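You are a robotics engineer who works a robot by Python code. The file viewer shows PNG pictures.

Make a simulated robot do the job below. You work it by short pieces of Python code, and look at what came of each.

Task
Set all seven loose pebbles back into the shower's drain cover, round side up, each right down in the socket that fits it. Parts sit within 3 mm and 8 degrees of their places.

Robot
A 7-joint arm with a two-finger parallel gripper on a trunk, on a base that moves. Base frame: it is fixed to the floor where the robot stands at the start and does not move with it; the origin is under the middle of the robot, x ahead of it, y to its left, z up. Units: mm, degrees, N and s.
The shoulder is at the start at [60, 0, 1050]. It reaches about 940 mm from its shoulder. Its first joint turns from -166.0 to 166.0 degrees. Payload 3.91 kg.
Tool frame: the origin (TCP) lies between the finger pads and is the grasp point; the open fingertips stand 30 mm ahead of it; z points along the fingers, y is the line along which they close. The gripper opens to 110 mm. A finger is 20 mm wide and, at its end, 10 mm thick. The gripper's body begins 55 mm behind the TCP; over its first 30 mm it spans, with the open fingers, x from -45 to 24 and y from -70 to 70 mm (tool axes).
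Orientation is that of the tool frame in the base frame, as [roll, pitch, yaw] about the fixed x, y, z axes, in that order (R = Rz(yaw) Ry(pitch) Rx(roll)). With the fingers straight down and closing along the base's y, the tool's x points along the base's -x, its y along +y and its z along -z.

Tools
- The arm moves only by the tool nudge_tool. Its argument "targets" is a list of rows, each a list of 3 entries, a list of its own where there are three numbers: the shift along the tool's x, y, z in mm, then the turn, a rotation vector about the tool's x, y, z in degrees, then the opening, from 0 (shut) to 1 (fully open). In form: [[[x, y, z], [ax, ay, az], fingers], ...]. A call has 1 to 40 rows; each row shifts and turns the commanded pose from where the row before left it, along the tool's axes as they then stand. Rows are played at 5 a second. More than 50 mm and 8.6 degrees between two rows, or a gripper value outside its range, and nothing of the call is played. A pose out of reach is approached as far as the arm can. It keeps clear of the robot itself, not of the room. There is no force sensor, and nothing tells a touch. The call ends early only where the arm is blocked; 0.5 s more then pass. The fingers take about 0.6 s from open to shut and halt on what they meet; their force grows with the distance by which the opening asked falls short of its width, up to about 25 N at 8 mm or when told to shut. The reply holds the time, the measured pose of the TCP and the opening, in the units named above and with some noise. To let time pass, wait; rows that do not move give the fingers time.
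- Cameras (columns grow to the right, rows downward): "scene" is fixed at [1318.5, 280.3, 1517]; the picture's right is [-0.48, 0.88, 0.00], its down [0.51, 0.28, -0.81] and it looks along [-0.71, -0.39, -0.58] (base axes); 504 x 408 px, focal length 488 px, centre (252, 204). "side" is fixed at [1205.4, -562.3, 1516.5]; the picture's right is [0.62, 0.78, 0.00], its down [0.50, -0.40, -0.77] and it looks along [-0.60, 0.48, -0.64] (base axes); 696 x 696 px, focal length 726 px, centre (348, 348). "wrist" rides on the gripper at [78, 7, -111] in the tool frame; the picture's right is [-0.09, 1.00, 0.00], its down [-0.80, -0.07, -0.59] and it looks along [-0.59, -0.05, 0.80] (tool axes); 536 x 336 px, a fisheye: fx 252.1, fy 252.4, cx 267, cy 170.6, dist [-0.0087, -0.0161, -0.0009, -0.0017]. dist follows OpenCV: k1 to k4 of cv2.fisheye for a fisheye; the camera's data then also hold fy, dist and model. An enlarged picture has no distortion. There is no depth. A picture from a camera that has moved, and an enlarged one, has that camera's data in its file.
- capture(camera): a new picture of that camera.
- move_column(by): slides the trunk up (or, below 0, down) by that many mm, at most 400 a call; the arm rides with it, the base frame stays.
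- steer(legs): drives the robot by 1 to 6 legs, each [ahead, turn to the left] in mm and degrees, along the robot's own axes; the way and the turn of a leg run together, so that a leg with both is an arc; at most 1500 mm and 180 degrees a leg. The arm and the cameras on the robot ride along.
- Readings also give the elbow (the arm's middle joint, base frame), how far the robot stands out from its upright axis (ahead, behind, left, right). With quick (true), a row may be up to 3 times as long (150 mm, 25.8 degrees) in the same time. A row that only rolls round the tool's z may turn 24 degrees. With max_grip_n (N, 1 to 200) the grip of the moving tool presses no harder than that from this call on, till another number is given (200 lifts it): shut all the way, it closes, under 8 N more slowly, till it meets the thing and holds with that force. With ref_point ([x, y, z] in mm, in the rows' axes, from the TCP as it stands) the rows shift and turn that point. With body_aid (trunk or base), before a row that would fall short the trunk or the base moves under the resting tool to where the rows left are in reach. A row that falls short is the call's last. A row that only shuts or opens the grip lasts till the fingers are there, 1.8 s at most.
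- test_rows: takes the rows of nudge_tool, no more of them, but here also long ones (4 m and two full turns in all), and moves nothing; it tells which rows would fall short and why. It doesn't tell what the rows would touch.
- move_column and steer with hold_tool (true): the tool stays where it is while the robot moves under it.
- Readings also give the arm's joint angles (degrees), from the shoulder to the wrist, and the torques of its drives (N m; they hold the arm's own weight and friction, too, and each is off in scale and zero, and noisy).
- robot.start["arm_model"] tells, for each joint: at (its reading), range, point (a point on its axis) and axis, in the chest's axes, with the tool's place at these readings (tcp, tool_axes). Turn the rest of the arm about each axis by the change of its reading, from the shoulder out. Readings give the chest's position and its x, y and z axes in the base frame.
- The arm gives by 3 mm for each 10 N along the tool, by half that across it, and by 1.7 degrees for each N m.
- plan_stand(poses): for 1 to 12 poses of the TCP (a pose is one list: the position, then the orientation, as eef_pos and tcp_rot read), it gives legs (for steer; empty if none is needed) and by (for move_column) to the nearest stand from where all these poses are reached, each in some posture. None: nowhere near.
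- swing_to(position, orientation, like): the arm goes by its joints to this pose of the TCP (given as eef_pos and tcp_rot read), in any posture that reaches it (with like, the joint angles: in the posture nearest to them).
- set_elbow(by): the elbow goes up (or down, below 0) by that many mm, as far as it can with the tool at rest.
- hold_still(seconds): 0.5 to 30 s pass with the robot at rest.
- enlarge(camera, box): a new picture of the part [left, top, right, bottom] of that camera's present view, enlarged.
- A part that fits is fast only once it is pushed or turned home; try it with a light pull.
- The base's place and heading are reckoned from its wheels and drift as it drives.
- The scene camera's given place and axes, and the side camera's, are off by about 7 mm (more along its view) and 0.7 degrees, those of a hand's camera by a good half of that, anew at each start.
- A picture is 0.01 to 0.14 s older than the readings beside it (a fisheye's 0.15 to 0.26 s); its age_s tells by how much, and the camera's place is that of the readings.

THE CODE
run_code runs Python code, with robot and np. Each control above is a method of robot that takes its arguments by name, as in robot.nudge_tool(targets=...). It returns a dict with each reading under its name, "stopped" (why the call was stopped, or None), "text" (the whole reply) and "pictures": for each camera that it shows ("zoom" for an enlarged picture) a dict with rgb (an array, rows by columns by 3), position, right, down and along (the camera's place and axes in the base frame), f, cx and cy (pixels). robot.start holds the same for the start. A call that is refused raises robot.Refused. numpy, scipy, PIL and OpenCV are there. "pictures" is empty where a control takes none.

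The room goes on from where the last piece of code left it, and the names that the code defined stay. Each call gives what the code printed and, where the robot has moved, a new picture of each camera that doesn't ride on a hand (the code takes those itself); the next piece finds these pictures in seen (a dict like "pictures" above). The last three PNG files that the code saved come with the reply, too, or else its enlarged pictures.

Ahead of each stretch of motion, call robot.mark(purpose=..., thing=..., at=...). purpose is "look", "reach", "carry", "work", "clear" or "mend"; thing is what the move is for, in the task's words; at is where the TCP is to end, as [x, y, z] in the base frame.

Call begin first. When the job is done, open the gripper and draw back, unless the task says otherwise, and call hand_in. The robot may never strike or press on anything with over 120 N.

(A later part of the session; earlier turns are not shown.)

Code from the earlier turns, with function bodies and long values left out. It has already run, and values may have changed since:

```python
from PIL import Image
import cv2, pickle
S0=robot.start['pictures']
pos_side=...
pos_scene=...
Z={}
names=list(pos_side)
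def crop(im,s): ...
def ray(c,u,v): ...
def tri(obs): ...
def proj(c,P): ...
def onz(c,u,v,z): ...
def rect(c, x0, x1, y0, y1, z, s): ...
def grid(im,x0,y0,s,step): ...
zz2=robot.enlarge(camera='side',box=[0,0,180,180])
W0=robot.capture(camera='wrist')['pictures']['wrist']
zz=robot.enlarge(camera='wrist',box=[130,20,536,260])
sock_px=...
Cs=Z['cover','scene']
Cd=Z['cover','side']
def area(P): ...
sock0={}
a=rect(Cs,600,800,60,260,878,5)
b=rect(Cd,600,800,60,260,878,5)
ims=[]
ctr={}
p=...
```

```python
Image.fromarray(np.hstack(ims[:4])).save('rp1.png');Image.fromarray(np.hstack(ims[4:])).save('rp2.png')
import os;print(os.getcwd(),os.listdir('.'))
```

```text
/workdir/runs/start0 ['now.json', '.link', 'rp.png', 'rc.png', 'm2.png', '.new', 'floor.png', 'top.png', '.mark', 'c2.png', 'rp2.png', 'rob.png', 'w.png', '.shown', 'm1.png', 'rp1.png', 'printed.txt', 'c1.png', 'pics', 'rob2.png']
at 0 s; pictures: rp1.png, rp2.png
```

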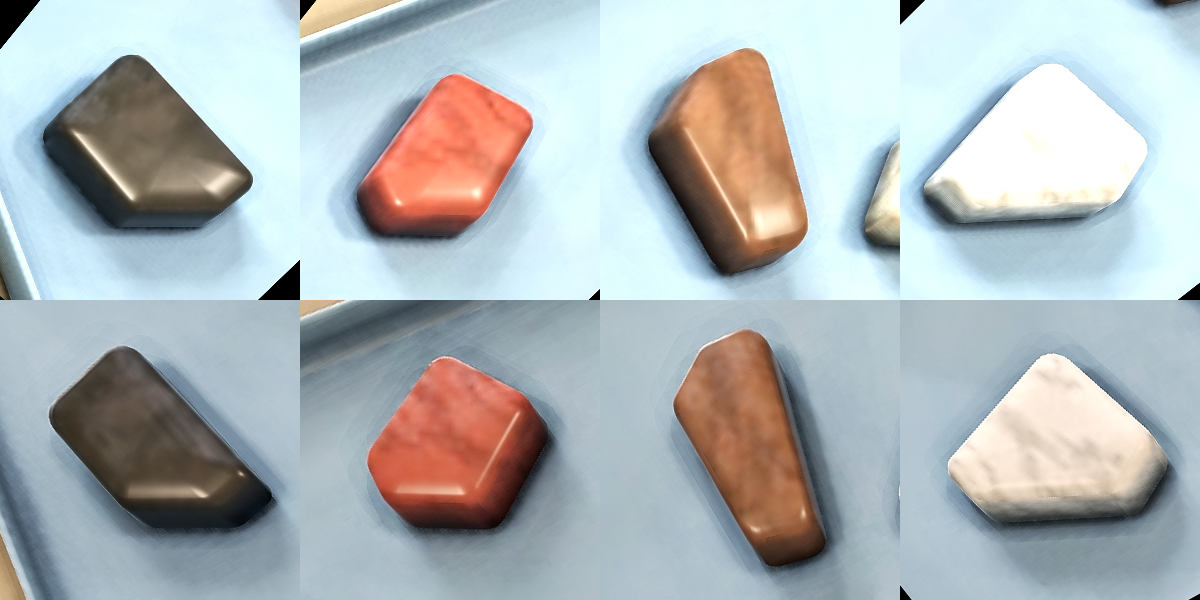

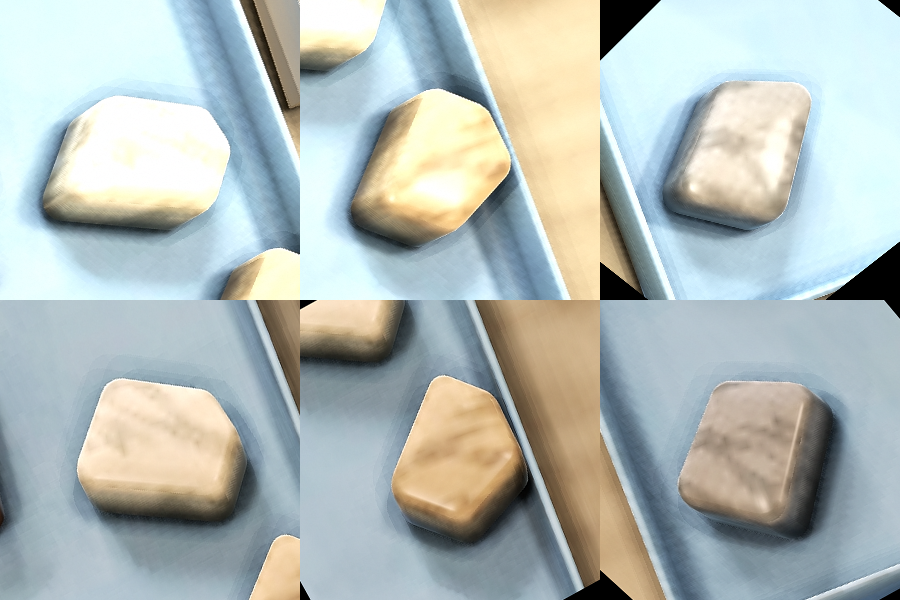

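```python
lib=r'''
import numpy as np, cv2
from scipy.spatial.transform import Rotation as Rot
from scipy.optimize import least_squares
from scipy.ndimage import map_coordinates, gaussian_filter
from scipy.spatial import ConvexHull
def corr(c,d):
    c=dict(c);R=Rot.from_rotvec(np.radians(d[3:6])).as_matrix()
    c['position']=c['position']+d[:3]
    M=np.array([c['right'],c['down'],c['along']]).T
    U,_,Vt=np.linalg.svd(M);M=R@U@Vt
    c['right'],c['down'],c['along']=M[:,0],M[:,1],M[:,2]
    return c
def normals(P):
    e=np.roll(P,-1,0)-P;e=e/np.linalg.norm(e,axis=1)[:,None]
    return np.stack([e[:,1],-e[:,0]],1)
def inset(P,d):
    n=normals(P);m=np.roll(n,1,0)
    return P-d*(n+m)/(1+np.sum(n*m,1))[:,None]
def rounded(P,r,k=7):
    n=normals(P);m=np.roll(n,1,0);Q=inset(P,r)
    a0=np.arctan2(m[:,1],m[:,0]);da=(np.arctan2(n[:,1],n[:,0])-a0)%(2*np.pi)
    a=a0[:,None]+da[:,None]*np.linspace(0,1,k)[None]
    N=np.stack([np.cos(a),np.sin(a)],-1)
    return (Q[:,None]+r*N).reshape(-1,2),N.reshape(-1,2)
def centroid(P):
    Q=np.roll(P,-1,0);c=P[:,0]*Q[:,1]-Q[:,0]*P[:,1]
    return ((P+Q)*c[:,None]).sum(0)/(3*c.sum())
def lab(c,s=0.8):
    L=cv2.cvtColor(c['rgb'].astype(np.float32)/255,cv2.COLOR_RGB2Lab)
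    return gaussian_filter(L,(s,s,0))
def profile(L,p,n,R,step=0.25):
    t=np.arange(-R,R+1e-6,step);tt=np.stack([-n[:,1],n[:,0]],1)
    out=0
    for o in (-1.5,0,1.5):
        q=p[:,None]+n[:,None]*t[None,:,None]+o*tt[:,None]
        out=out+np.stack([map_coordinates(L[...,k],[q[...,1]-0.5,q[...,0]-0.5],order=1,mode='nearest') for k in range(3)],-1)/3
    return t,out
'''
open('lib.py','w').write(lib);exec(lib)
SK=['S1','S2','S3','S4','S5','S6','S7']
def sock_edges(c,socks,z,R):
    L=lab(c);obs=[]
    for k in SK:
        P=socks[k];N=normals(P)
        for i in range(len(P)):
            a,b=P[i],P[(i+1)%len(P)];l=np.linalg.norm(b-a)
            s=np.arange(5,l-4.9,1.0)/l
            X=np.c_[a+(b-a)*s[:,None],np.full(len(s),z)]
            p=proj(c,X);t=proj(c,np.r_[b,z])-proj(c,np.r_[a,z]);t/=np.linalg.norm(t);n=np.array([t[1],-t[0]])
            if n@(proj(c,X[0]+np.r_[N[i],0])-p[0])<0:n=-n
            tt,pr=profile(L,p,np.tile(n,(len(p),1)),R)
            g=np.gradient(pr[...,0],axis=1)*4
            j=g.argmax(1)
            for m in range(len(p)):
                if g[m,j[m]]>0.8 and 0<j[m]<len(tt)-1: obs.append((k,i,*(p[m]+n*tt[j[m]]),g[m,j[m]]))
    return obs
def backz(c,uv,z):
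    uv=np.asarray(uv,float)
    d=c['along']+np.outer((uv[:,0]-c['cx'])/c['f'],c['right'])+np.outer((uv[:,1]-c['cy'])/c['f'],c['down'])
    return c['position']+d*((z-c['position'][2])/d[:,2])[:,None]
def fitpoly(c,obs,socks,z):
    out={}
    for k in SK:
        P=socks[k];lines=[]
        for i in range(len(P)):
            X=backz(c,[o[2:4] for o in obs if o[0]==k and o[1]==i],z)[:,:2]
            n0=normals(P)[i];a0=np.arctan2(n0[1],n0[0]);mid=X.mean(0)
            r=least_squares(lambda v:np.r_[(X-mid)@[np.cos(v[0]),np.sin(v[0])]-v[1],(v[0]-a0)*1],[a0,0],loss='soft_l1',f_scale=0.15).x
            n=np.array([np.cos(r[0]),np.sin(r[0])]);lines.append((n,r[1]+n@mid))
        out[k]=np.array([np.linalg.solve([lines[i-1][0],lines[i][0]],[lines[i-1][1],lines[i][1]]) for i in range(len(P))])
    return out
oS=sock_edges(Cs,sock0,878,3);sS=fitpoly(Cs,oS,sock0,878);oS=sock_edges(Cs,sS,878,2);sS=fitpoly(Cs,oS,sS,878)
# similarity init for side
side_px={'S1':[(104,722)],'S5':[(978,1041)],'S7':[(1309,557)],'S2':[(487,284)]}
src=np.array([onz(Cs,228/3,133/3,878)[:2],onz(Cs,165/3,923/3,878)[:2],onz(Cs,1342/3,1088/3,878)[:2],onz(Cs,1276/3,260/3,878)[:2]])
dst=np.array([onz(Cd,u/2,v/2,878)[:2] for u,v in [(104,722),(978,1041),(1309,557),(487,284)]])
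H=cv2.getPerspectiveTransform(src.astype('f4'),dst.astype('f4'));print(dst-src)
sD={k:cv2.perspectiveTransform(sS[k][None],H)[0] for k in SK}
oD=sock_edges(Cd,sD,878,4);sD=fitpoly(Cd,oD,sD,878);oD=sock_edges(Cd,sD,878,2);sD=fitpoly(Cd,oD,sD,878)
def show(c,pts,sc=2,polys=(),box=None):
    im=cv2.resize(c['rgb'],None,fx=sc,fy=sc,interpolation=cv2.INTER_CUBIC)
    for P in polys: cv2.polylines(im,[np.round((np.asarray(P)*sc-0.5)*16).astype(np.int32)],True,(0,255,0),1,cv2.LINE_AA,4)
    for p in pts: cv2.circle(im,(int(p[0]*sc),int(p[1]*sc)),1,(255,0,0),-1)
    if box is not None: im=im[int(box[1]*sc):int(box[3]*sc),int(box[0]*sc):int(box[2]*sc)]
    return im
def z3d(P,z):return np.c_[P,np.full(len(P),z)]
Image.fromarray(show(Cs,[o[2:4] for o in oS],3,[proj(Cs,z3d(rounded(sS[k],4.5)[0],878)) for k in SK])).save('c1.png')
Image.fromarray(show(Cd,[o[2:4] for o in oD],2,[proj(Cd,z3d(rounded(sD[k],4.5)[0],878)) for k in SK])).save('c2.png')
for k in SK: print(k,(sD[k]-sS[k]).round(1).tolist())
```

```text
[[11.10965428 -1.09602821]
 [ 6.24139143 -1.64300262]
 [ 6.89015126 -3.5936021 ]
 [12.9977442  -2.99195945]]
S1 [[9.0, -1.6], [9.3, -2.4], [10.1, -2.5], [11.0, -2.3], [10.3, -1.1]]
S2 [[10.4, -2.6], [9.9, -3.1], [9.7, -4.0], [11.8, -3.4], [11.1, -2.3]]
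S3 [[9.3, -2.6], [8.6, -3.1], [8.9, -3.5], [9.5, -3.6], [10.4, -2.5]]
S4 [[7.6, -2.1], [7.8, -2.9], [8.3, -3.2], [9.2, -2.4], [8.8, -1.8]]
S5 [[6.3, -2.7], [6.9, -3.6], [7.8, -3.1], [7.5, -2.3]]
S6 [[7.7, -3.2], [7.0, -3.6], [7.3, -4.3], [8.8, -3.5], [8.5, -3.2]]
S7 [[8.8, -3.5], [7.5, -4.2], [7.5, -4.7], [9.7, -4.0], [10.1, -3.9]]
at 0 s; pictures: c1.png, c2.png
```

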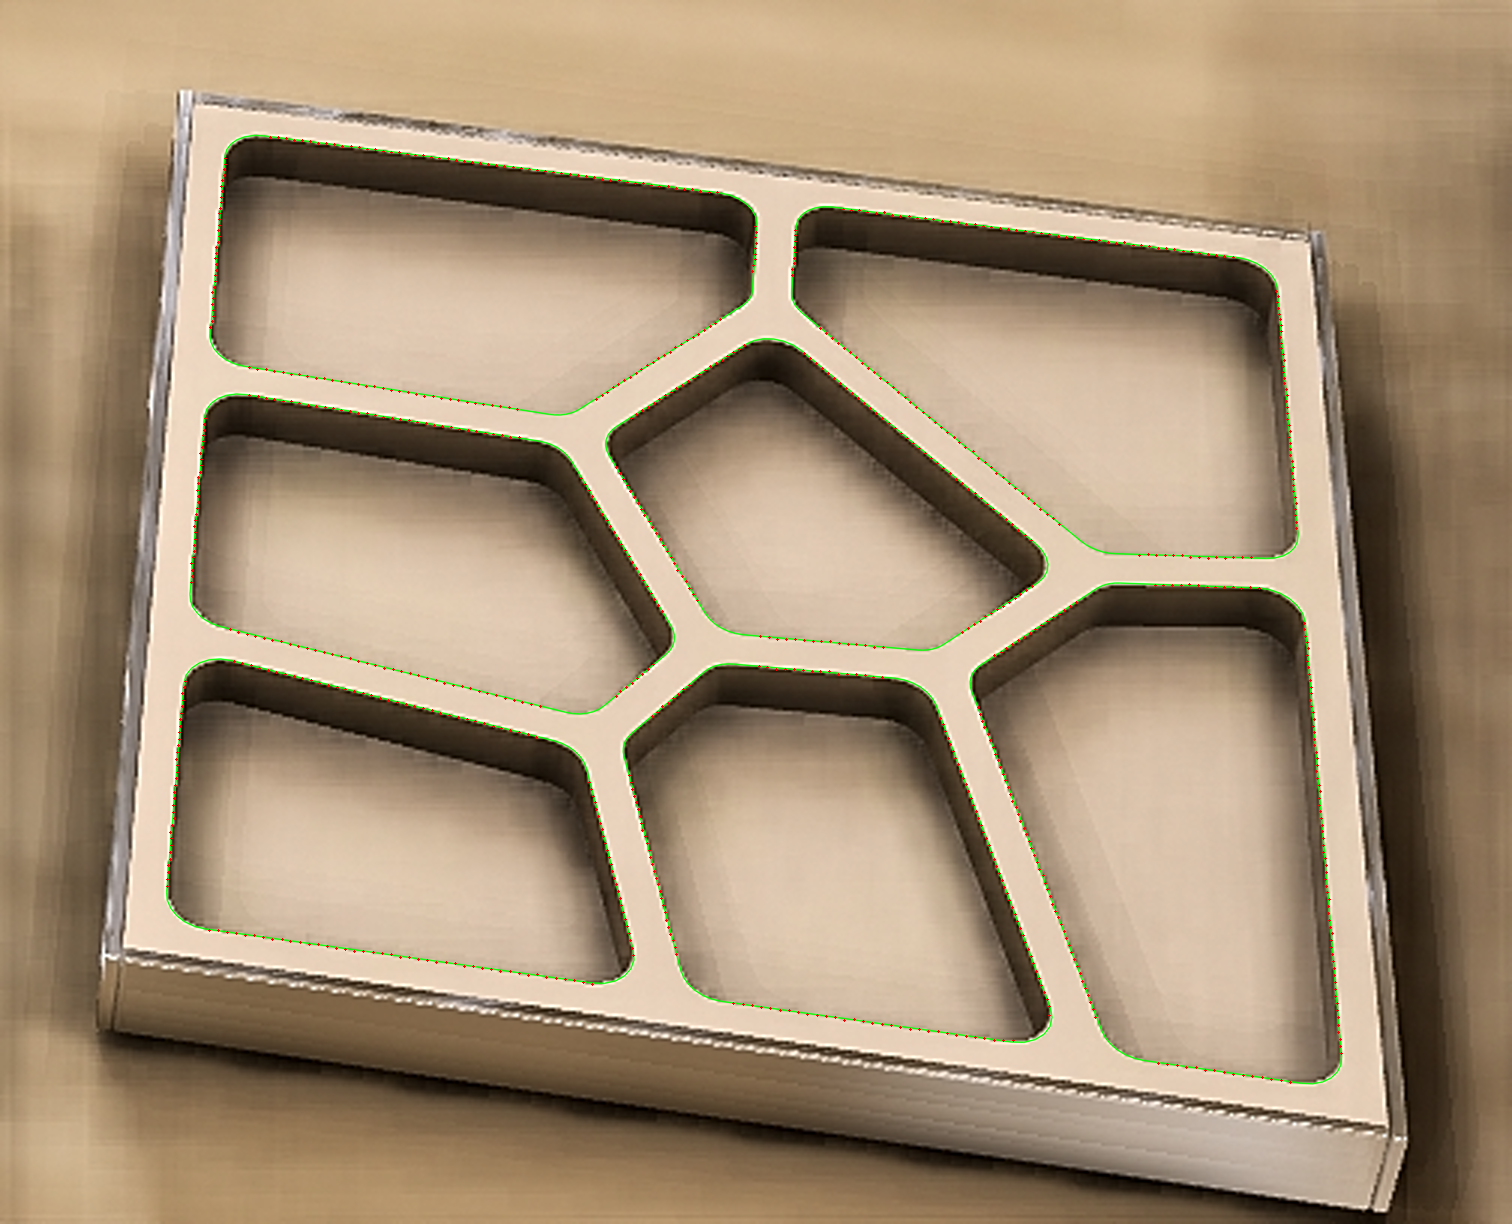

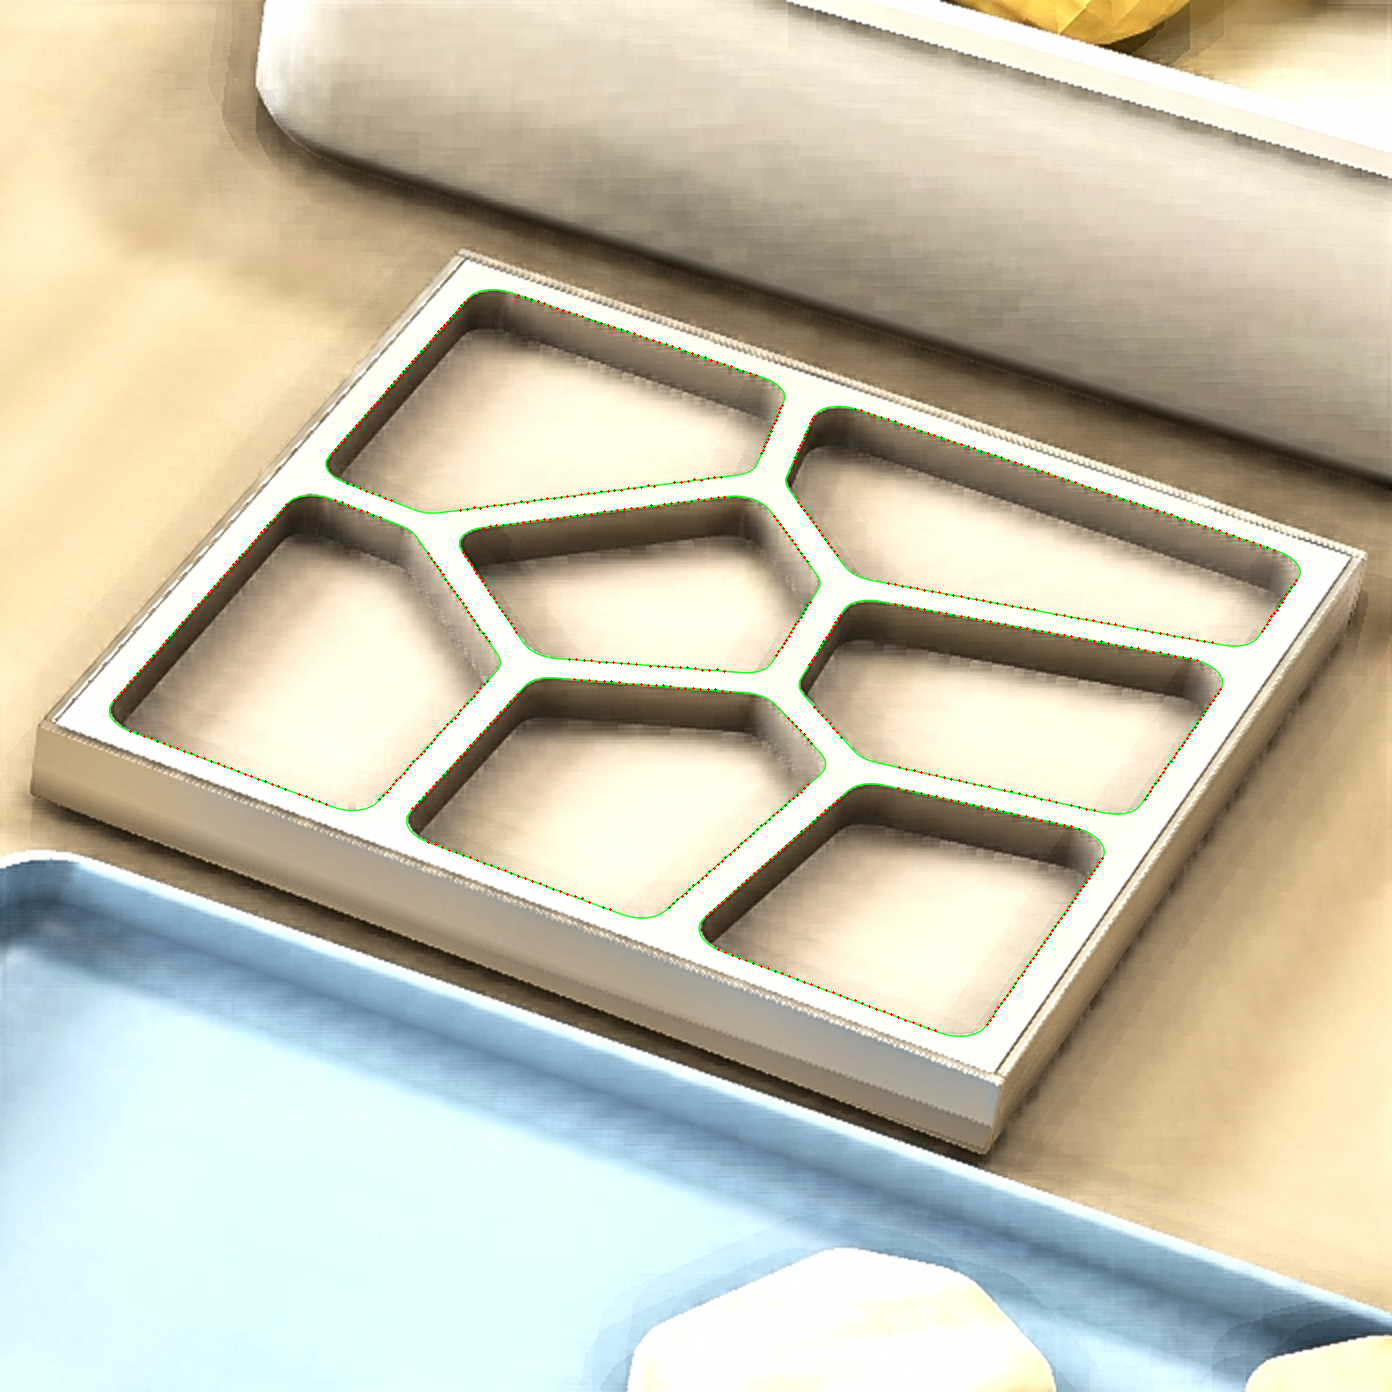

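```python
def seg(c):
    rgb=c['rgb'].astype(np.float32);rgb=gaussian_filter(rgb,(1,1,0))
    k=(rgb[...,2]-rgb[...,0])/(rgb.sum(-1)+30)*3
    return k
ims=[]
for cam in ('side','scene'):
    row=[]
    for n in names:
        k=seg(Z[n,cam]);row.append(crop(np.clip(128+k*300,0,255).astype(np.uint8),204))
    ims.append(np.hstack(row))
im=np.vstack(ims)
Image.fromarray(im[:,:408*4]).save('m1.png');Image.fromarray(im[:,408*4:]).save('m2.png')
```

```text
at 0 s; pictures: m1.png, m2.png
```

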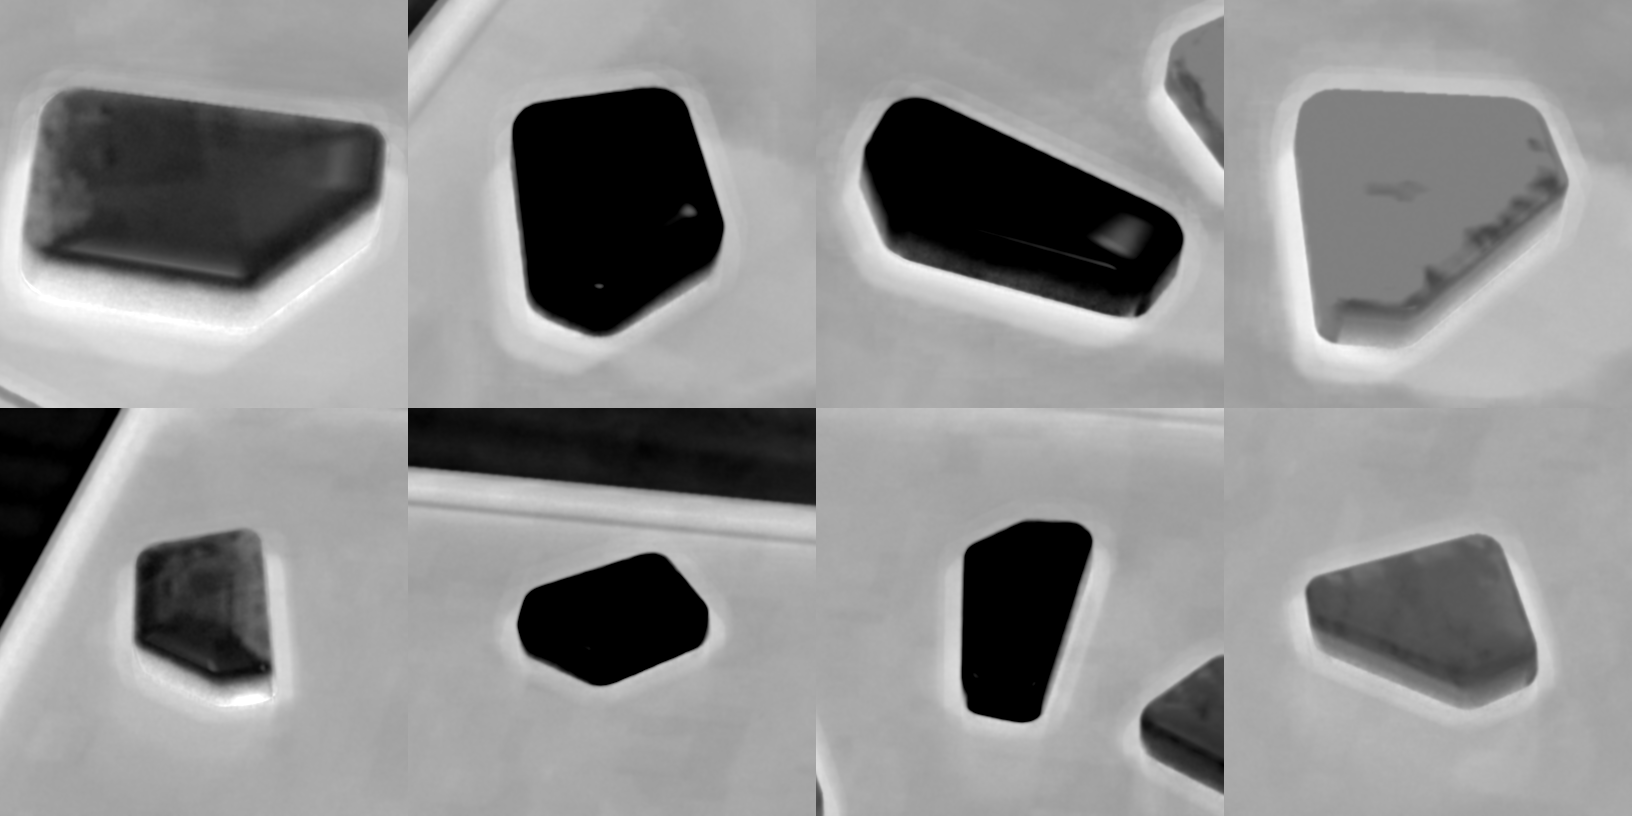

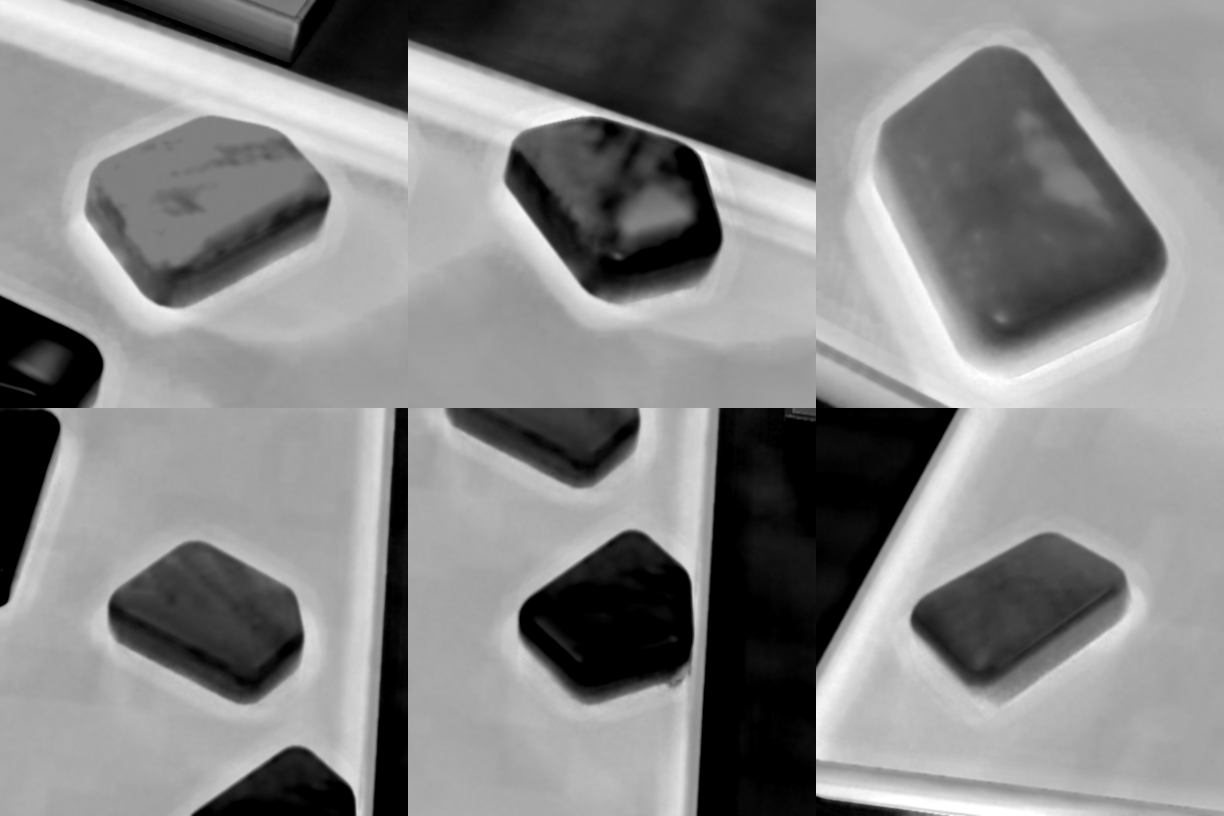

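```python
from scipy import ndimage as ndi
def resample(Hh,step):
    Q=np.vstack([Hh,Hh[:1]]);s=np.r_[0,np.cumsum(np.linalg.norm(np.diff(Q,axis=0),axis=1))]
    t=np.arange(0,s[-1],step)
    f=lambda t:np.stack([np.interp(t%s[-1],s,Q[:,0]),np.interp(t%s[-1],s,Q[:,1])],1)
    p=f(t);d=f(t+1.5)-f(t-1.5);d/=np.linalg.norm(d,axis=1)[:,None]
    return p,np.stack([d[:,1],-d[:,0]],1)
def hull(p):return p[ConvexHull(p).vertices]
def edges_along(L,p,n,R,sig=None,w=(1,1.5,1.5),thr=1.0):
    t,pr=profile(L,p,n,R)
    g=np.linalg.norm(np.gradient(pr*np.array(w),axis=1)*4,axis=-1)
    gw=g*(np.exp(-t**2/2/sig**2) if sig else 1)
    j=gw.argmax(1)
    for _ in range(12):
        i=np.arange(len(j));jl=np.clip(j-1,0,len(t)-1);jr=np.clip(j+1,0,len(t)-1)
        j=np.where(g[i,jr]>g[i,j],jr,np.where(g[i,jl]>g[i,j],jl,j))
    gm=g[np.arange(len(j)),j];ok=(gm>thr)&(j>0)&(j<len(t)-1)
    return (p+n*t[j][:,None]),ok,gm
SIL={}
for n in names:
    for cam in ('side','scene'):
        c=Z[n,cam];k=seg(c);L=lab(c);h,w=k.shape
        m=(k<0.09)
        if n=='black': m|=L[...,0]<(33 if cam=='side' else 22)
        if n=='grey' and cam=='side': m|=L[...,0]<45
        if n=='grey' and cam=='scene': m|=L[...,0]<25
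        m=ndi.binary_opening(m,iterations=2);lb,_=ndi.label(m);m=lb==lb[h//2,w//2]
        yy,xx=np.nonzero(m);Hh=hull(np.c_[xx,yy]+0.5)
        p,nn=resample(Hh,4);q,ok,gm=edges_along(L,p,nn,8,sig=5)
        SIL[n,cam]=q[ok]
def peb_pts(P,sh):
    c,cb,h1,rf,rz,H=sh
    B,N=rounded(P,5.0,6)
    rings=[(c+cb,0),(c,cb),(c,h1)]+[(c+rf*(1-np.cos(a)),h1+rz*np.sin(a)) for a in np.radians([22,45,67,90])]
    out=[z3d(B-N*d,z) for d,z in rings]
    out.append(np.array([[0,0,H]]))
    return np.vstack(out)
def place(X,pose):
    a=np.radians(pose[3]);R=np.array([[np.cos(a),-np.sin(a),0],[np.sin(a),np.cos(a),0],[0,0,1]])
    if len(pose)>4:R=Rot.from_rotvec(np.radians([pose[4],pose[5],0])).as_matrix()@R
    return X@R.T+np.asarray(pose[:3])
def sdist(uv,q):
    E=ConvexHull(uv).equations
    return (q@E[:,:2].T+E[:,2]).max(1)
LOC={k:(sS[k]+sD[k])/2-centroid((sS[k]+sD[k])/2) for k in SK}
sh0=[1.0,0.8,12,3,3,16]
best={}
for n in names:
    res=[]
    for k in SK:
      for mir in (1,-1):
        P=LOC[k] if mir==1 else (LOC[k]*[1,-1])[::-1]
        X=peb_pts(P,sh0)
        def f(v):
            r=[]
            for i,cam in enumerate(('side','scene')):
                c=Z[n,cam];r.append(sdist(proj(c,place(X,[v[2*i],v[2*i+1],868,v[4]])),SIL[n,cam][::3])*1000/c['f'])
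            return np.concatenate(r)
        c0=[onz(Z[n,cam],*SIL[n,cam].mean(0),876)[:2] for cam in ('side','scene')]
        sc=[(np.mean(f([*c0[0],*c0[1],a])**2),a) for a in range(0,360,10)];sc.sort()
        rr=[least_squares(f,[*c0[0],*c0[1],a],max_nfev=12) for _,a in sc[:3]]
        r=min(rr,key=lambda r:r.cost);res.append((round(float(np.sqrt(np.mean(r.fun**2))),2),k,mir,r.x.round(1)))
    res.sort(key=lambda r:r[0]);best[n]=res[0];print(n,res[0],[r[:3] for r in res[1:4]])
```

```text
black (0.66, 'S1', 1, array([ 889.1, -219.5,  887.7, -220.8,  294.8])) [(3.19, 'S4', -1), (3.43, 'S2', 1), (3.72, 'S1', -1)]
red (0.86, 'S4', 1, array([ 807.8, -152.6,  802.7, -154.5,  223.6])) [(1.38, 'S5', 1), (1.42, 'S6', -1), (2.01, 'S6', 1)]
brown (0.85, 'S7', 1, array([805.5, -22.3, 800.7, -21.5,  -3.8])) [(2.44, 'S7', -1), (3.03, 'S1', -1), (3.31, 'S1', 1)]
white (1.27, 'S2', 1, array([893.3, -66.4, 891.5, -65.9,  29.4])) [(2.55, 'S2', -1), (3.24, 'S1', 1), (3.77, 'S4', -1)]
cream (0.85, 'S6', 1, array([815.1,  54. , 810.2,  56.5, 231.5])) [(1.46, 'S5', -1), (1.68, 'S6', -1), (1.81, 'S5', 1)]
tan (0.98, 'S3', 1, array([870.3,  99.6, 866.5, 103.6,  93.4])) [(1.72, 'S3', -1), (2.98, 'S5', -1), (3.05, 'S5', 1)]
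grey (1.57, 'S5', 1, array([1001.7, -190.7, 1000.6, -189.5,   57.8])) [(2.1, 'S6', -1), (2.67, 'S4', 1), (2.73, 'S6', 1)]
at 0 s; pictures: none, as the robot has not moved
```

```python
PAIR={n:best[n][1] for n in names}
nv=[len(sS[k]) for k in SK];off=np.r_[0,np.cumsum(nv)]
def unpack(v):
    d={'scene':v[0:6],'side':v[6:12]};zt,zp=v[12],v[13];sh=v[14:20]
    V=v[20:20+2*off[-1]].reshape(-1,2);socks={k:V[off[i]:off[i+1]] for i,k in enumerate(SK)}
    pp=v[20+2*off[-1]:].reshape(-1,3)
    return d,zt,zp,sh,socks,{n:[pp[i,0],pp[i,1],zp,pp[i,2]] for i,n in enumerate(names)}
def prep(obs): 
    return np.array([o[2:4] for o in obs]),np.array([off[SK.index(o[0])]+o[1] for o in obs])
OB={'scene':prep(oS),'side':prep(oD)}
def res_static(v,parts=False):
    d,zt,zp,sh,socks,pp=unpack(v);r=[]
    Nn=np.vstack([normals(socks[k]) for k in SK]);V=np.vstack([socks[k] for k in SK])
    for cam in ('scene','side'):
        c=corr(Z['cover',cam],d[cam]);uv,ix=OB[cam];X=backz(c,uv,zt)[:,:2]
        r.append(np.sum((X-V[ix])*Nn[ix],1)*0.7)
    for n in names:
        P=socks[PAIR[n]];X=place(peb_pts(P-centroid(P),sh),pp[n])
        for cam in ('scene','side'):
            c=corr(Z[n,cam],d[cam]);dist=np.linalg.norm(c['position']-X[0])
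            r.append(sdist(proj(c,X),SIL[n,cam][::2])*dist/c['f'])
    return r if parts else np.concatenate(r)
def pri(v):
    w=np.array([5,5,5,.5,.5,.5]);return np.r_[v[0:6]/w,v[6:12]/w,(v[14:20]-sh0)/np.array([1,.5,3,2,2,2])]*0.3
v0=np.r_[np.zeros(12),878,868,sh0,np.vstack([(sS[k]+sD[k])/2 for k in SK]).ravel(),np.array([[(best[n][3][0]+best[n][3][2])/2,(best[n][3][1]+best[n][3][3])/2,best[n][3][4]] for n in names]).ravel()]
import time;t=time.time()
r=least_squares(lambda v:np.r_[res_static(v),pri(v)],v0,loss='soft_l1',f_scale=0.3,max_nfev=25,x_scale='jac')
V1=r.x;d,zt,zp,sh,socks,pp=unpack(V1);print(time.time()-t)
print({k:x.round(2) for k,x in d.items()},zt,zp,sh.round(2));print({n:np.round(pp[n],1) for n in names})
print([round(float(np.sqrt(np.mean(x**2))),2) for x in res_static(V1,True)])
def show_pebs():
    rows=[]
    for cam in ('side','scene'):
        row=[]
        for n in names:
            c=corr(Z[n,cam],d[cam]);P=socks[PAIR[n]];X=place(peb_pts(P-centroid(P),sh),pp[n])
            row.append(crop(show(c,SIL[n,cam],1,[hull(proj(c,X))]),204))
        rows.append(np.hstack(row))
    im=np.vstack(rows);Image.fromarray(im[:,:408*4]).save('m1.png');Image.fromarray(im[:,408*4:]).save('m2.png')
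show_pebs()
```

```text
25.400068044662476
{'scene': array([-10.75,  -6.7 ,  -0.8 ,   0.23,  -0.9 ,  -0.25]), 'side': array([2.71, 2.15, 0.21, 0.01, 0.07, 0.07])} 877.4651304823054 868.0270012176554 [ 1.38  0.16 11.98  3.55  0.6  16.  ]
{'black': array([ 890.1, -216.8,  868. ,  294.6]), 'red': array([ 808.1, -150. ,  868. ,  224.1]), 'brown': array([805.9, -19.1, 868. ,  -4. ]), 'white': array([894.3, -63.9, 868. ,  29.7]), 'cream': array([815.2,  57.3, 868. , 231.5]), 'tan': array([870.4, 103.2, 868. ,  94.6]), 'grey': array([1001.7, -187.6,  868. ,   57.8])}
[0.08, 0.08, 0.55, 0.43, 0.33, 0.4, 0.54, 0.31, 0.5, 0.75, 0.37, 0.33, 0.79, 0.29, 0.97, 1.51]
at 0 s; pictures: m1.png, m2.png
```

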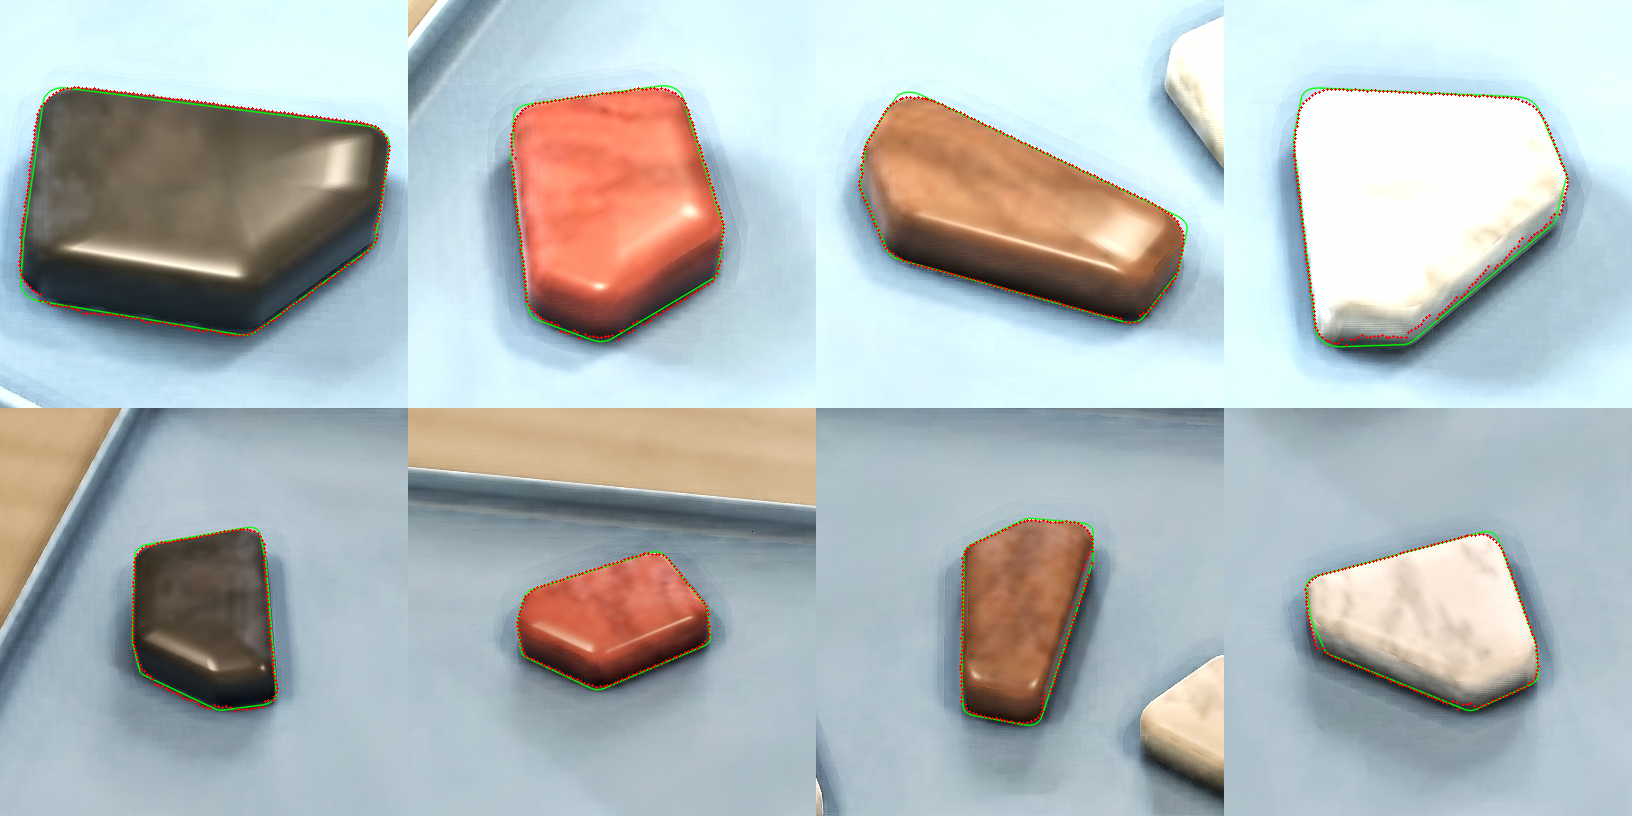

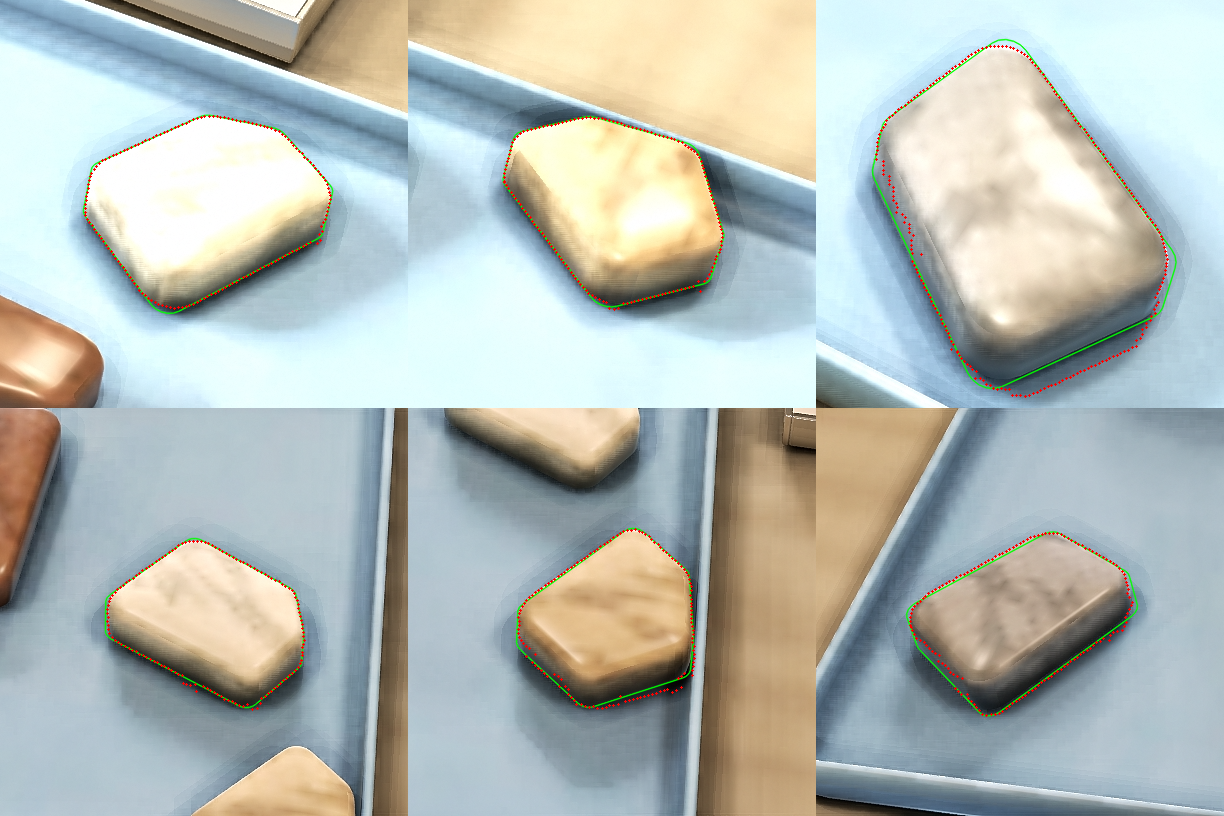

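```python
def peb_pts(P,sh):
    c,cb,h1,rc,s1,z1=sh
    B,N=rounded(inset(P,c),rc,6)
    out=[z3d(B-N*cb,0),z3d(B,max(cb,0.01)),z3d(B,h1),z3d(B*(1-s1*0.3),h1+z1*0.55),z3d(B*(1-s1),h1+z1),np.array([[0,0,h1+z1+2]])]
    return np.vstack(out)
def sharp_edges(L,p,n,R,sig,thr=0.6):
    t,pr=profile(L,p,n,R+5)
    gv=np.gradient(pr*np.array([1,1.5,1.5]),axis=1)*4
    gv=gv-ndi.median_filter(gv,size=(1,41,1),mode='nearest')
    g=np.linalg.norm(gv,axis=-1)
    loc=(g>=np.roll(g,1,1))&(g>=np.roll(g,-1,1))&(np.abs(t)<=R)
    gw=np.where(loc,g*np.exp(-t**2/2/sig**2),0);j=gw.argmax(1);gm=gw[np.arange(len(j)),j]
    return p+n*t[j][:,None],gm>thr,gm
# re-extract with the present fit
sh_=[1.3,0.6,10.5,6,0.12,2.5]
for n in names:
    for cam in ('side','scene'):
        c=corr(Z[n,cam],d[cam]);P=socks[PAIR[n]];X=place(peb_pts(P-centroid(P),sh_),pp[n])
        p,nn=resample(hull(proj(c,X)),4);q,ok,gm=sharp_edges(lab(c,0.7),p,nn,9 if n=='grey' else 6,6)
        SIL[n,cam]=q[ok]
sh0=sh_
def pri(v):
    w=np.array([5,5,5,.5,.5,.5]);return np.r_[v[0:6]/w,v[6:12]/w,(v[14:20]-sh0)/np.array([1,.5,3,2,.1,2])]*0.3
v0=V1.copy();v0[14:20]=sh0
r=least_squares(lambda v:np.r_[res_static(v),pri(v)],v0,loss='cauchy',f_scale=0.3,max_nfev=20,x_scale='jac')
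V1=r.x;d,zt,zp,sh,socks,pp=unpack(V1)
print({k:x.round(2) for k,x in d.items()},zt,zp,sh.round(2));print({n:np.round(pp[n],1) for n in names})
print([round(float(np.sqrt(np.mean(x**2))),2) for x in res_static(V1,True)])
print([round(float(np.median(np.abs(x))),2) for x in res_static(V1,True)])
show_pebs()
for n in ('grey','red','cream'):
  out=[]
  for k in ('S4','S5','S6'):
   for mir in (1,-1):
    P=socks[k]-centroid(socks[k]);P=P if mir==1 else (P*[1,-1])[::-1];X=peb_pts(P,sh)
    cc=[corr(Z[n,cam],d[cam]) for cam in ('side','scene')]
    f=lambda v:np.concatenate([sdist(proj(c,place(X,[v[0],v[1],zp,v[2]])),SIL[n,cam])*950/c['f'] for c,cam in zip(cc,('side','scene'))])
    for a in range(0,360,45):
        r=least_squares(f,[*pp[n][:2],a],loss='soft_l1',f_scale=0.3,max_nfev=30);out.append((round(float(np.mean(np.abs(r.fun))),2),k,mir,round(r.x[2]%360)))
  print(n,sorted(set(out))[:5])
```

```text
{'scene': array([-21.55, -34.42,  -4.17,   0.32,  -0.67,  -0.29]), 'side': array([-0.32, 35.32, -1.4 , -0.09,  0.26,  0.17])} 920.5177583057941 911.8110094280111 [0.93 0.62 9.58 6.26 0.07 2.32]
{'black': array([ 905.8, -208.6,  911.8,  294.6]), 'red': array([ 829.8, -146.3,  911.8,  224.2]), 'brown': array([827.7, -25. , 911.8,  -3.7]), 'white': array([910.6, -66.5, 911.8,  29.8]), 'cream': array([836.5,  45.9, 911.8, 231.8]), 'tan': array([887.9,  88.4, 911.8,  94.3]), 'grey': array([1010. , -181.7,  911.8,   58.3])}
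[0.05, 0.05, 0.69, 0.34, 0.11, 0.32, 0.22, 0.14, 0.19, 0.24, 0.24, 0.09, 0.21, 0.24, 0.36, 0.13]
[0.04, 0.03, 0.44, 0.06, 0.07, 0.08, 0.13, 0.07, 0.06, 0.06, 0.03, 0.07, 0.05, 0.06, 0.05, 0.05]
grey [(0.14, 'S5', 1, 58), (1.29, 'S6', -1, 9), (1.29, 'S6', -1, 10), (1.35, 'S6', -1, 199), (1.45, 'S5', -1, 267)]
red [(0.17, 'S4', 1, 224), (1.03, 'S6', -1, 359), (1.3, 'S4', 1, 45), (1.36, 'S5', 1, 226), (1.39, 'S6', -1, 177)]
cream [(0.09, 'S6', 1, 232), (1.0, 'S4', -1, 6), (1.01, 'S5', -1, 12), (1.04, 'S6', -1, 118), (1.05, 'S5', -1, 183)]
at 0 s; pictures: m1.png, m2.png
```

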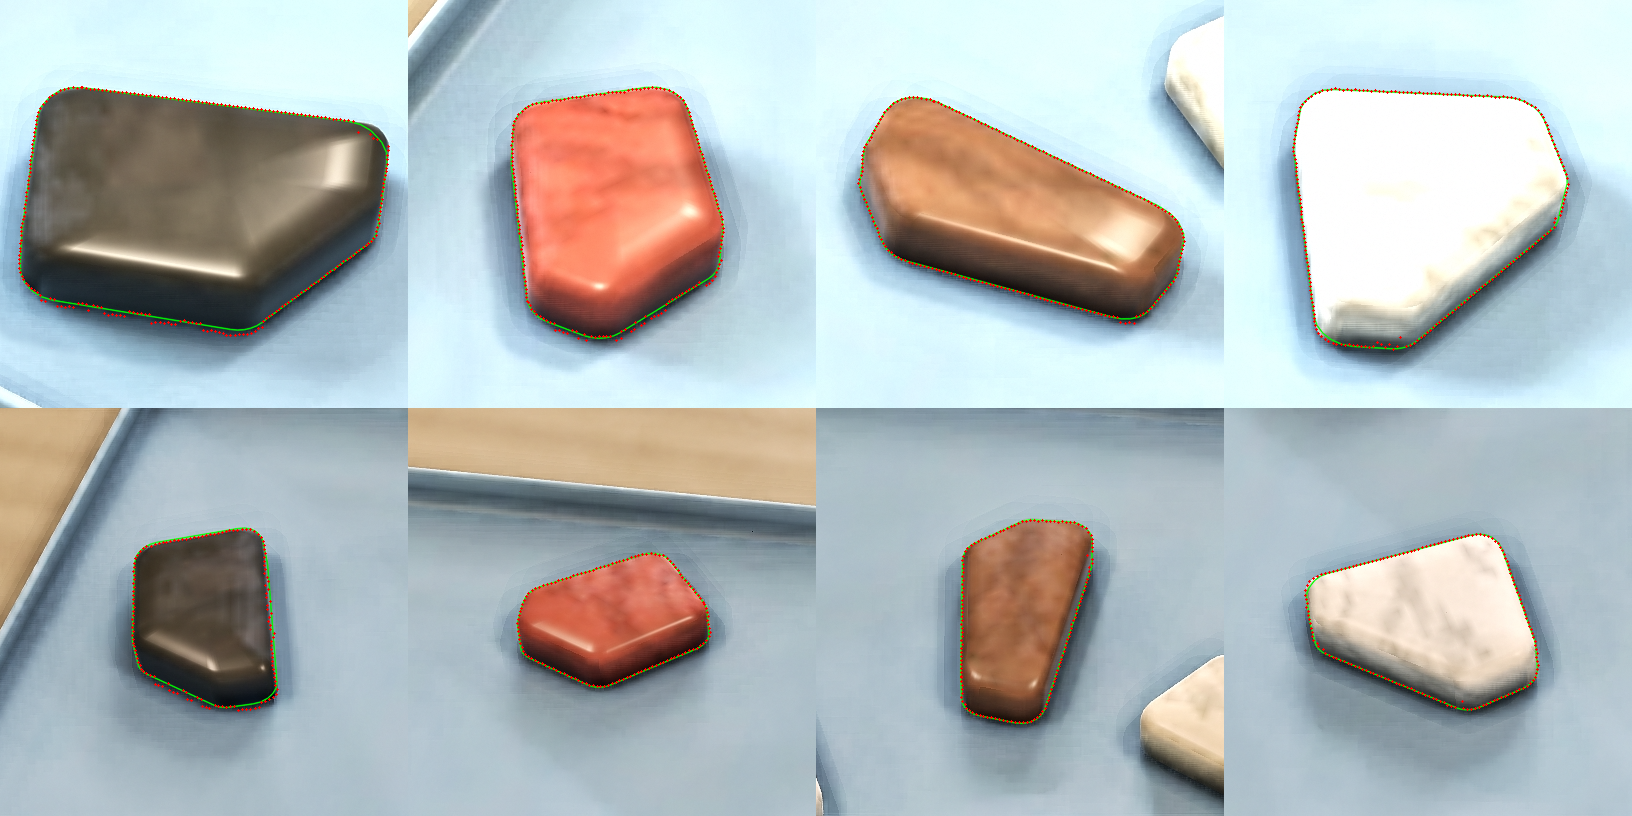

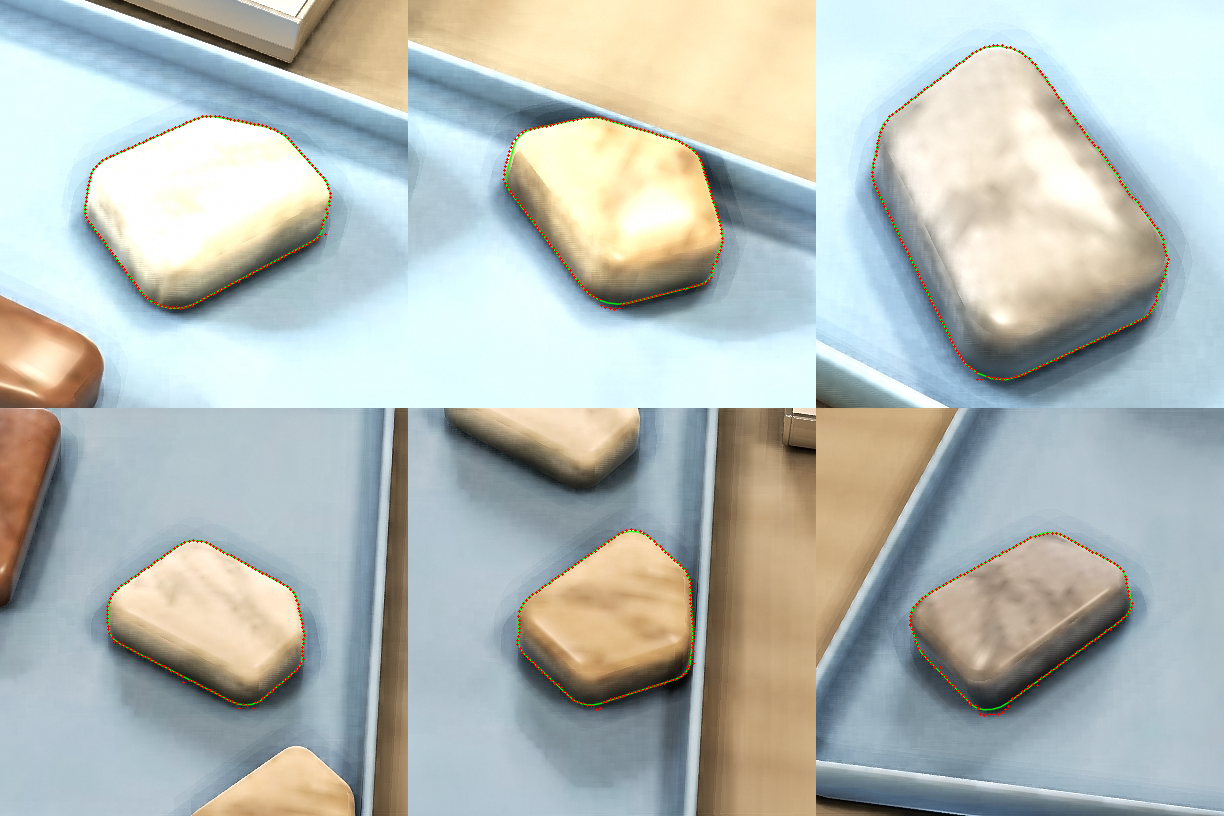

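```python
def rob(r,s):return np.sign(r)*s*np.sqrt(np.log1p((r/s)**2))
def unpack(v):
    d={'scene':v[0:6],'side':v[6:12]};zt,zp=v[12],v[13];sh=v[14:20]
    V=v[20:20+2*off[-1]].reshape(-1,2);socks={k:V[off[i]:off[i+1]] for i,k in enumerate(SK)}
    pp=v[20+2*off[-1]:20+2*off[-1]+28].reshape(-1,4)
    shp={n:np.r_[sh[:3],pp[i,3],sh[4:]] for i,n in enumerate(names)}
    return d,zt,zp,shp,socks,{n:[pp[i,0],pp[i,1],zp,pp[i,2]] for i,n in enumerate(names)}
def res_static(v,parts=False):
    d,zt,zp,shp,socks,pp=unpack(v);r=[]
    Nn=np.vstack([normals(socks[k]) for k in SK]);V=np.vstack([socks[k] for k in SK])
    for cam in ('scene','side'):
        c=corr(Z['cover',cam],d[cam]);uv,ix=OB[cam];X=backz(c,uv,zt)[:,:2]
        r.append(np.sum((X-V[ix])*Nn[ix],1)*0.7*640/(c['position'][2]-zt))
    for n in names:
        P=socks[PAIR[n]];X=place(peb_pts(P-centroid(P),shp[n]),pp[n])
        for cam in ('scene','side'):
            c=corr(Z[n,cam],d[cam])
            r.append(sdist(proj(c,X),SIL[n,cam][::2])*950/c['f'])
    return r if parts else np.concatenate(r)
def pri(v):
    w=np.array([5,5,5,.5,.5,.5]);return np.r_[v[0:6]/w,v[6:12]/w,(v[14:20]-sh0)/np.array([1,.5,3,2,.1,2])]*0.5
v0=np.r_[np.zeros(12),878,868,[1,.65,10.2,6.5,.07,2.5],np.vstack([(sS[k]+sD[k])/2 for k in SK]).ravel(),np.array([[(best[n][3][0]+best[n][3][2])/2,(best[n][3][1]+best[n][3][3])/2,best[n][3][4],6] for n in names]).ravel()]
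r=least_squares(lambda v:np.r_[res_static(v),pri(v)],v0,max_nfev=6,x_scale='jac')
r=least_squares(lambda v:np.r_[rob(res_static(v),0.2),pri(v)],r.x,max_nfev=15,x_scale='jac')
V1=r.x;d,zt,zp,shp,socks,pp=unpack(V1)
print({k:x.round(2) for k,x in d.items()},zt,zp);print({n:(np.round(pp[n],1),shp[n].round(2)) for n in names})
print([round(float(np.median(np.abs(x))),2) for x in res_static(V1,True)])
for k in SK:
    P=socks[k];N=normals(P);print(k,centroid(P).round(1),'len',np.linalg.norm(np.roll(P,-1,0)-P,axis=1).round(1),'normal',np.degrees(np.arctan2(N[:,1],N[:,0])).round(1))
# socket depth and cover height, from picked pixels
cS=corr(Cs,d['scene']);cD=corr(Cd,d['side'])
def depth(c,a,b):
    p=onz(c,*a,zt);zs=np.arange(0,20,0.05);uv=proj(c,p-np.outer(zs,[0,0,1]));return zs[np.argmin(np.abs(uv[:,1]-b[1]))]
print(depth(cS,(500/3,165/3),(500/3,205/3)),depth(cS,(1180/3,587/3),(1180/3,627/3)),depth(cD,(650/2,685/2),(650/2,724/2)),'height',depth(cD,(45/2,728/2),(33/2,796/2)),depth(cS,(1385/3,1140/3),(1380/3,1210/3)))
```

```text
{'scene': array([-4.32,  0.48, -1.53,  0.32, -0.67, -0.55]), 'side': array([ 4.38, -0.47,  1.59, -0.08,  0.25, -0.1 ])} 868.6962764334958 859.2968054870436
{'black': (array([ 884.8, -213.6,  859.3,  294.5]), array([ 1.01,  0.61, 10.26,  7.22,  0.06,  2.44])), 'red': (array([ 802. , -145.1,  859.3,  224.2]), array([ 1.01,  0.61, 10.26,  6.99,  0.06,  2.44])), 'brown': (array([800.4, -12.6, 859.3,  -3.7]), array([ 1.01,  0.61, 10.26,  7.13,  0.06,  2.44])), 'white': (array([890.7, -58.4, 859.3,  29.8]), array([ 1.01,  0.61, 10.26,  6.44,  0.06,  2.44])), 'cream': (array([810.4,  64.8, 859.3, 231.8]), array([ 1.01,  0.61, 10.26,  6.59,  0.06,  2.44])), 'tan': (array([866.7, 110.9, 859.3,  94.3]), array([ 1.01,  0.61, 10.26,  6.1 ,  0.06,  2.44])), 'grey':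 (array([ 998.7, -184.6,  859.3,   58.3]), array([ 1.01,  0.61, 10.26,  7.  ,  0.06,  2.44]))}
[0.03, 0.03, 0.46, 0.06, 0.06, 0.08, 0.12, 0.07, 0.07, 0.04, 0.04, 0.06, 0.09, 0.07, 0.06, 0.04]
S1 [665.2 125.2] len [42.8 32.2 17.9 65.5 40.1] normal [  15.9   65.5  104.6 -162.   -72.1]
S2 [645.8 195.2] len [49.4 23.7 49.  57.7 18.1] normal [ -27.1   27.5  108.1 -162.1  -73.3]
S3 [682.9 174.7] len [31.9 24.4 22.6 47.3 30.3] normal [ -46.3   21.3   63.5  153.1 -114.9]
S4 [711.5 135.7] len [46.5 16.9 32.2 42.1 37.2] normal [   9.5   70.8  133.9 -164.3  -72.1]
S5 [753.  147.1] len [52.6 34.8 45.6 40.8] normal [  18.   120.3 -170.6  -72.2]
S6 [732.6 192.1] len [36.4 40.7 53.  24.1 17.8] normal [ -59.8   18.1  123.1 -158.6 -108.7]
S7 [708.2 225. ] len [54.7 24.7 73.7 23.2 23.4] normal [ -56.9   17.6  108.  -152.8 -115.2]
6.9 6.800000000000001 6.8500000000000005 height 12.0 11.8
at 0 s; pictures: none, as the robot has not moved
```

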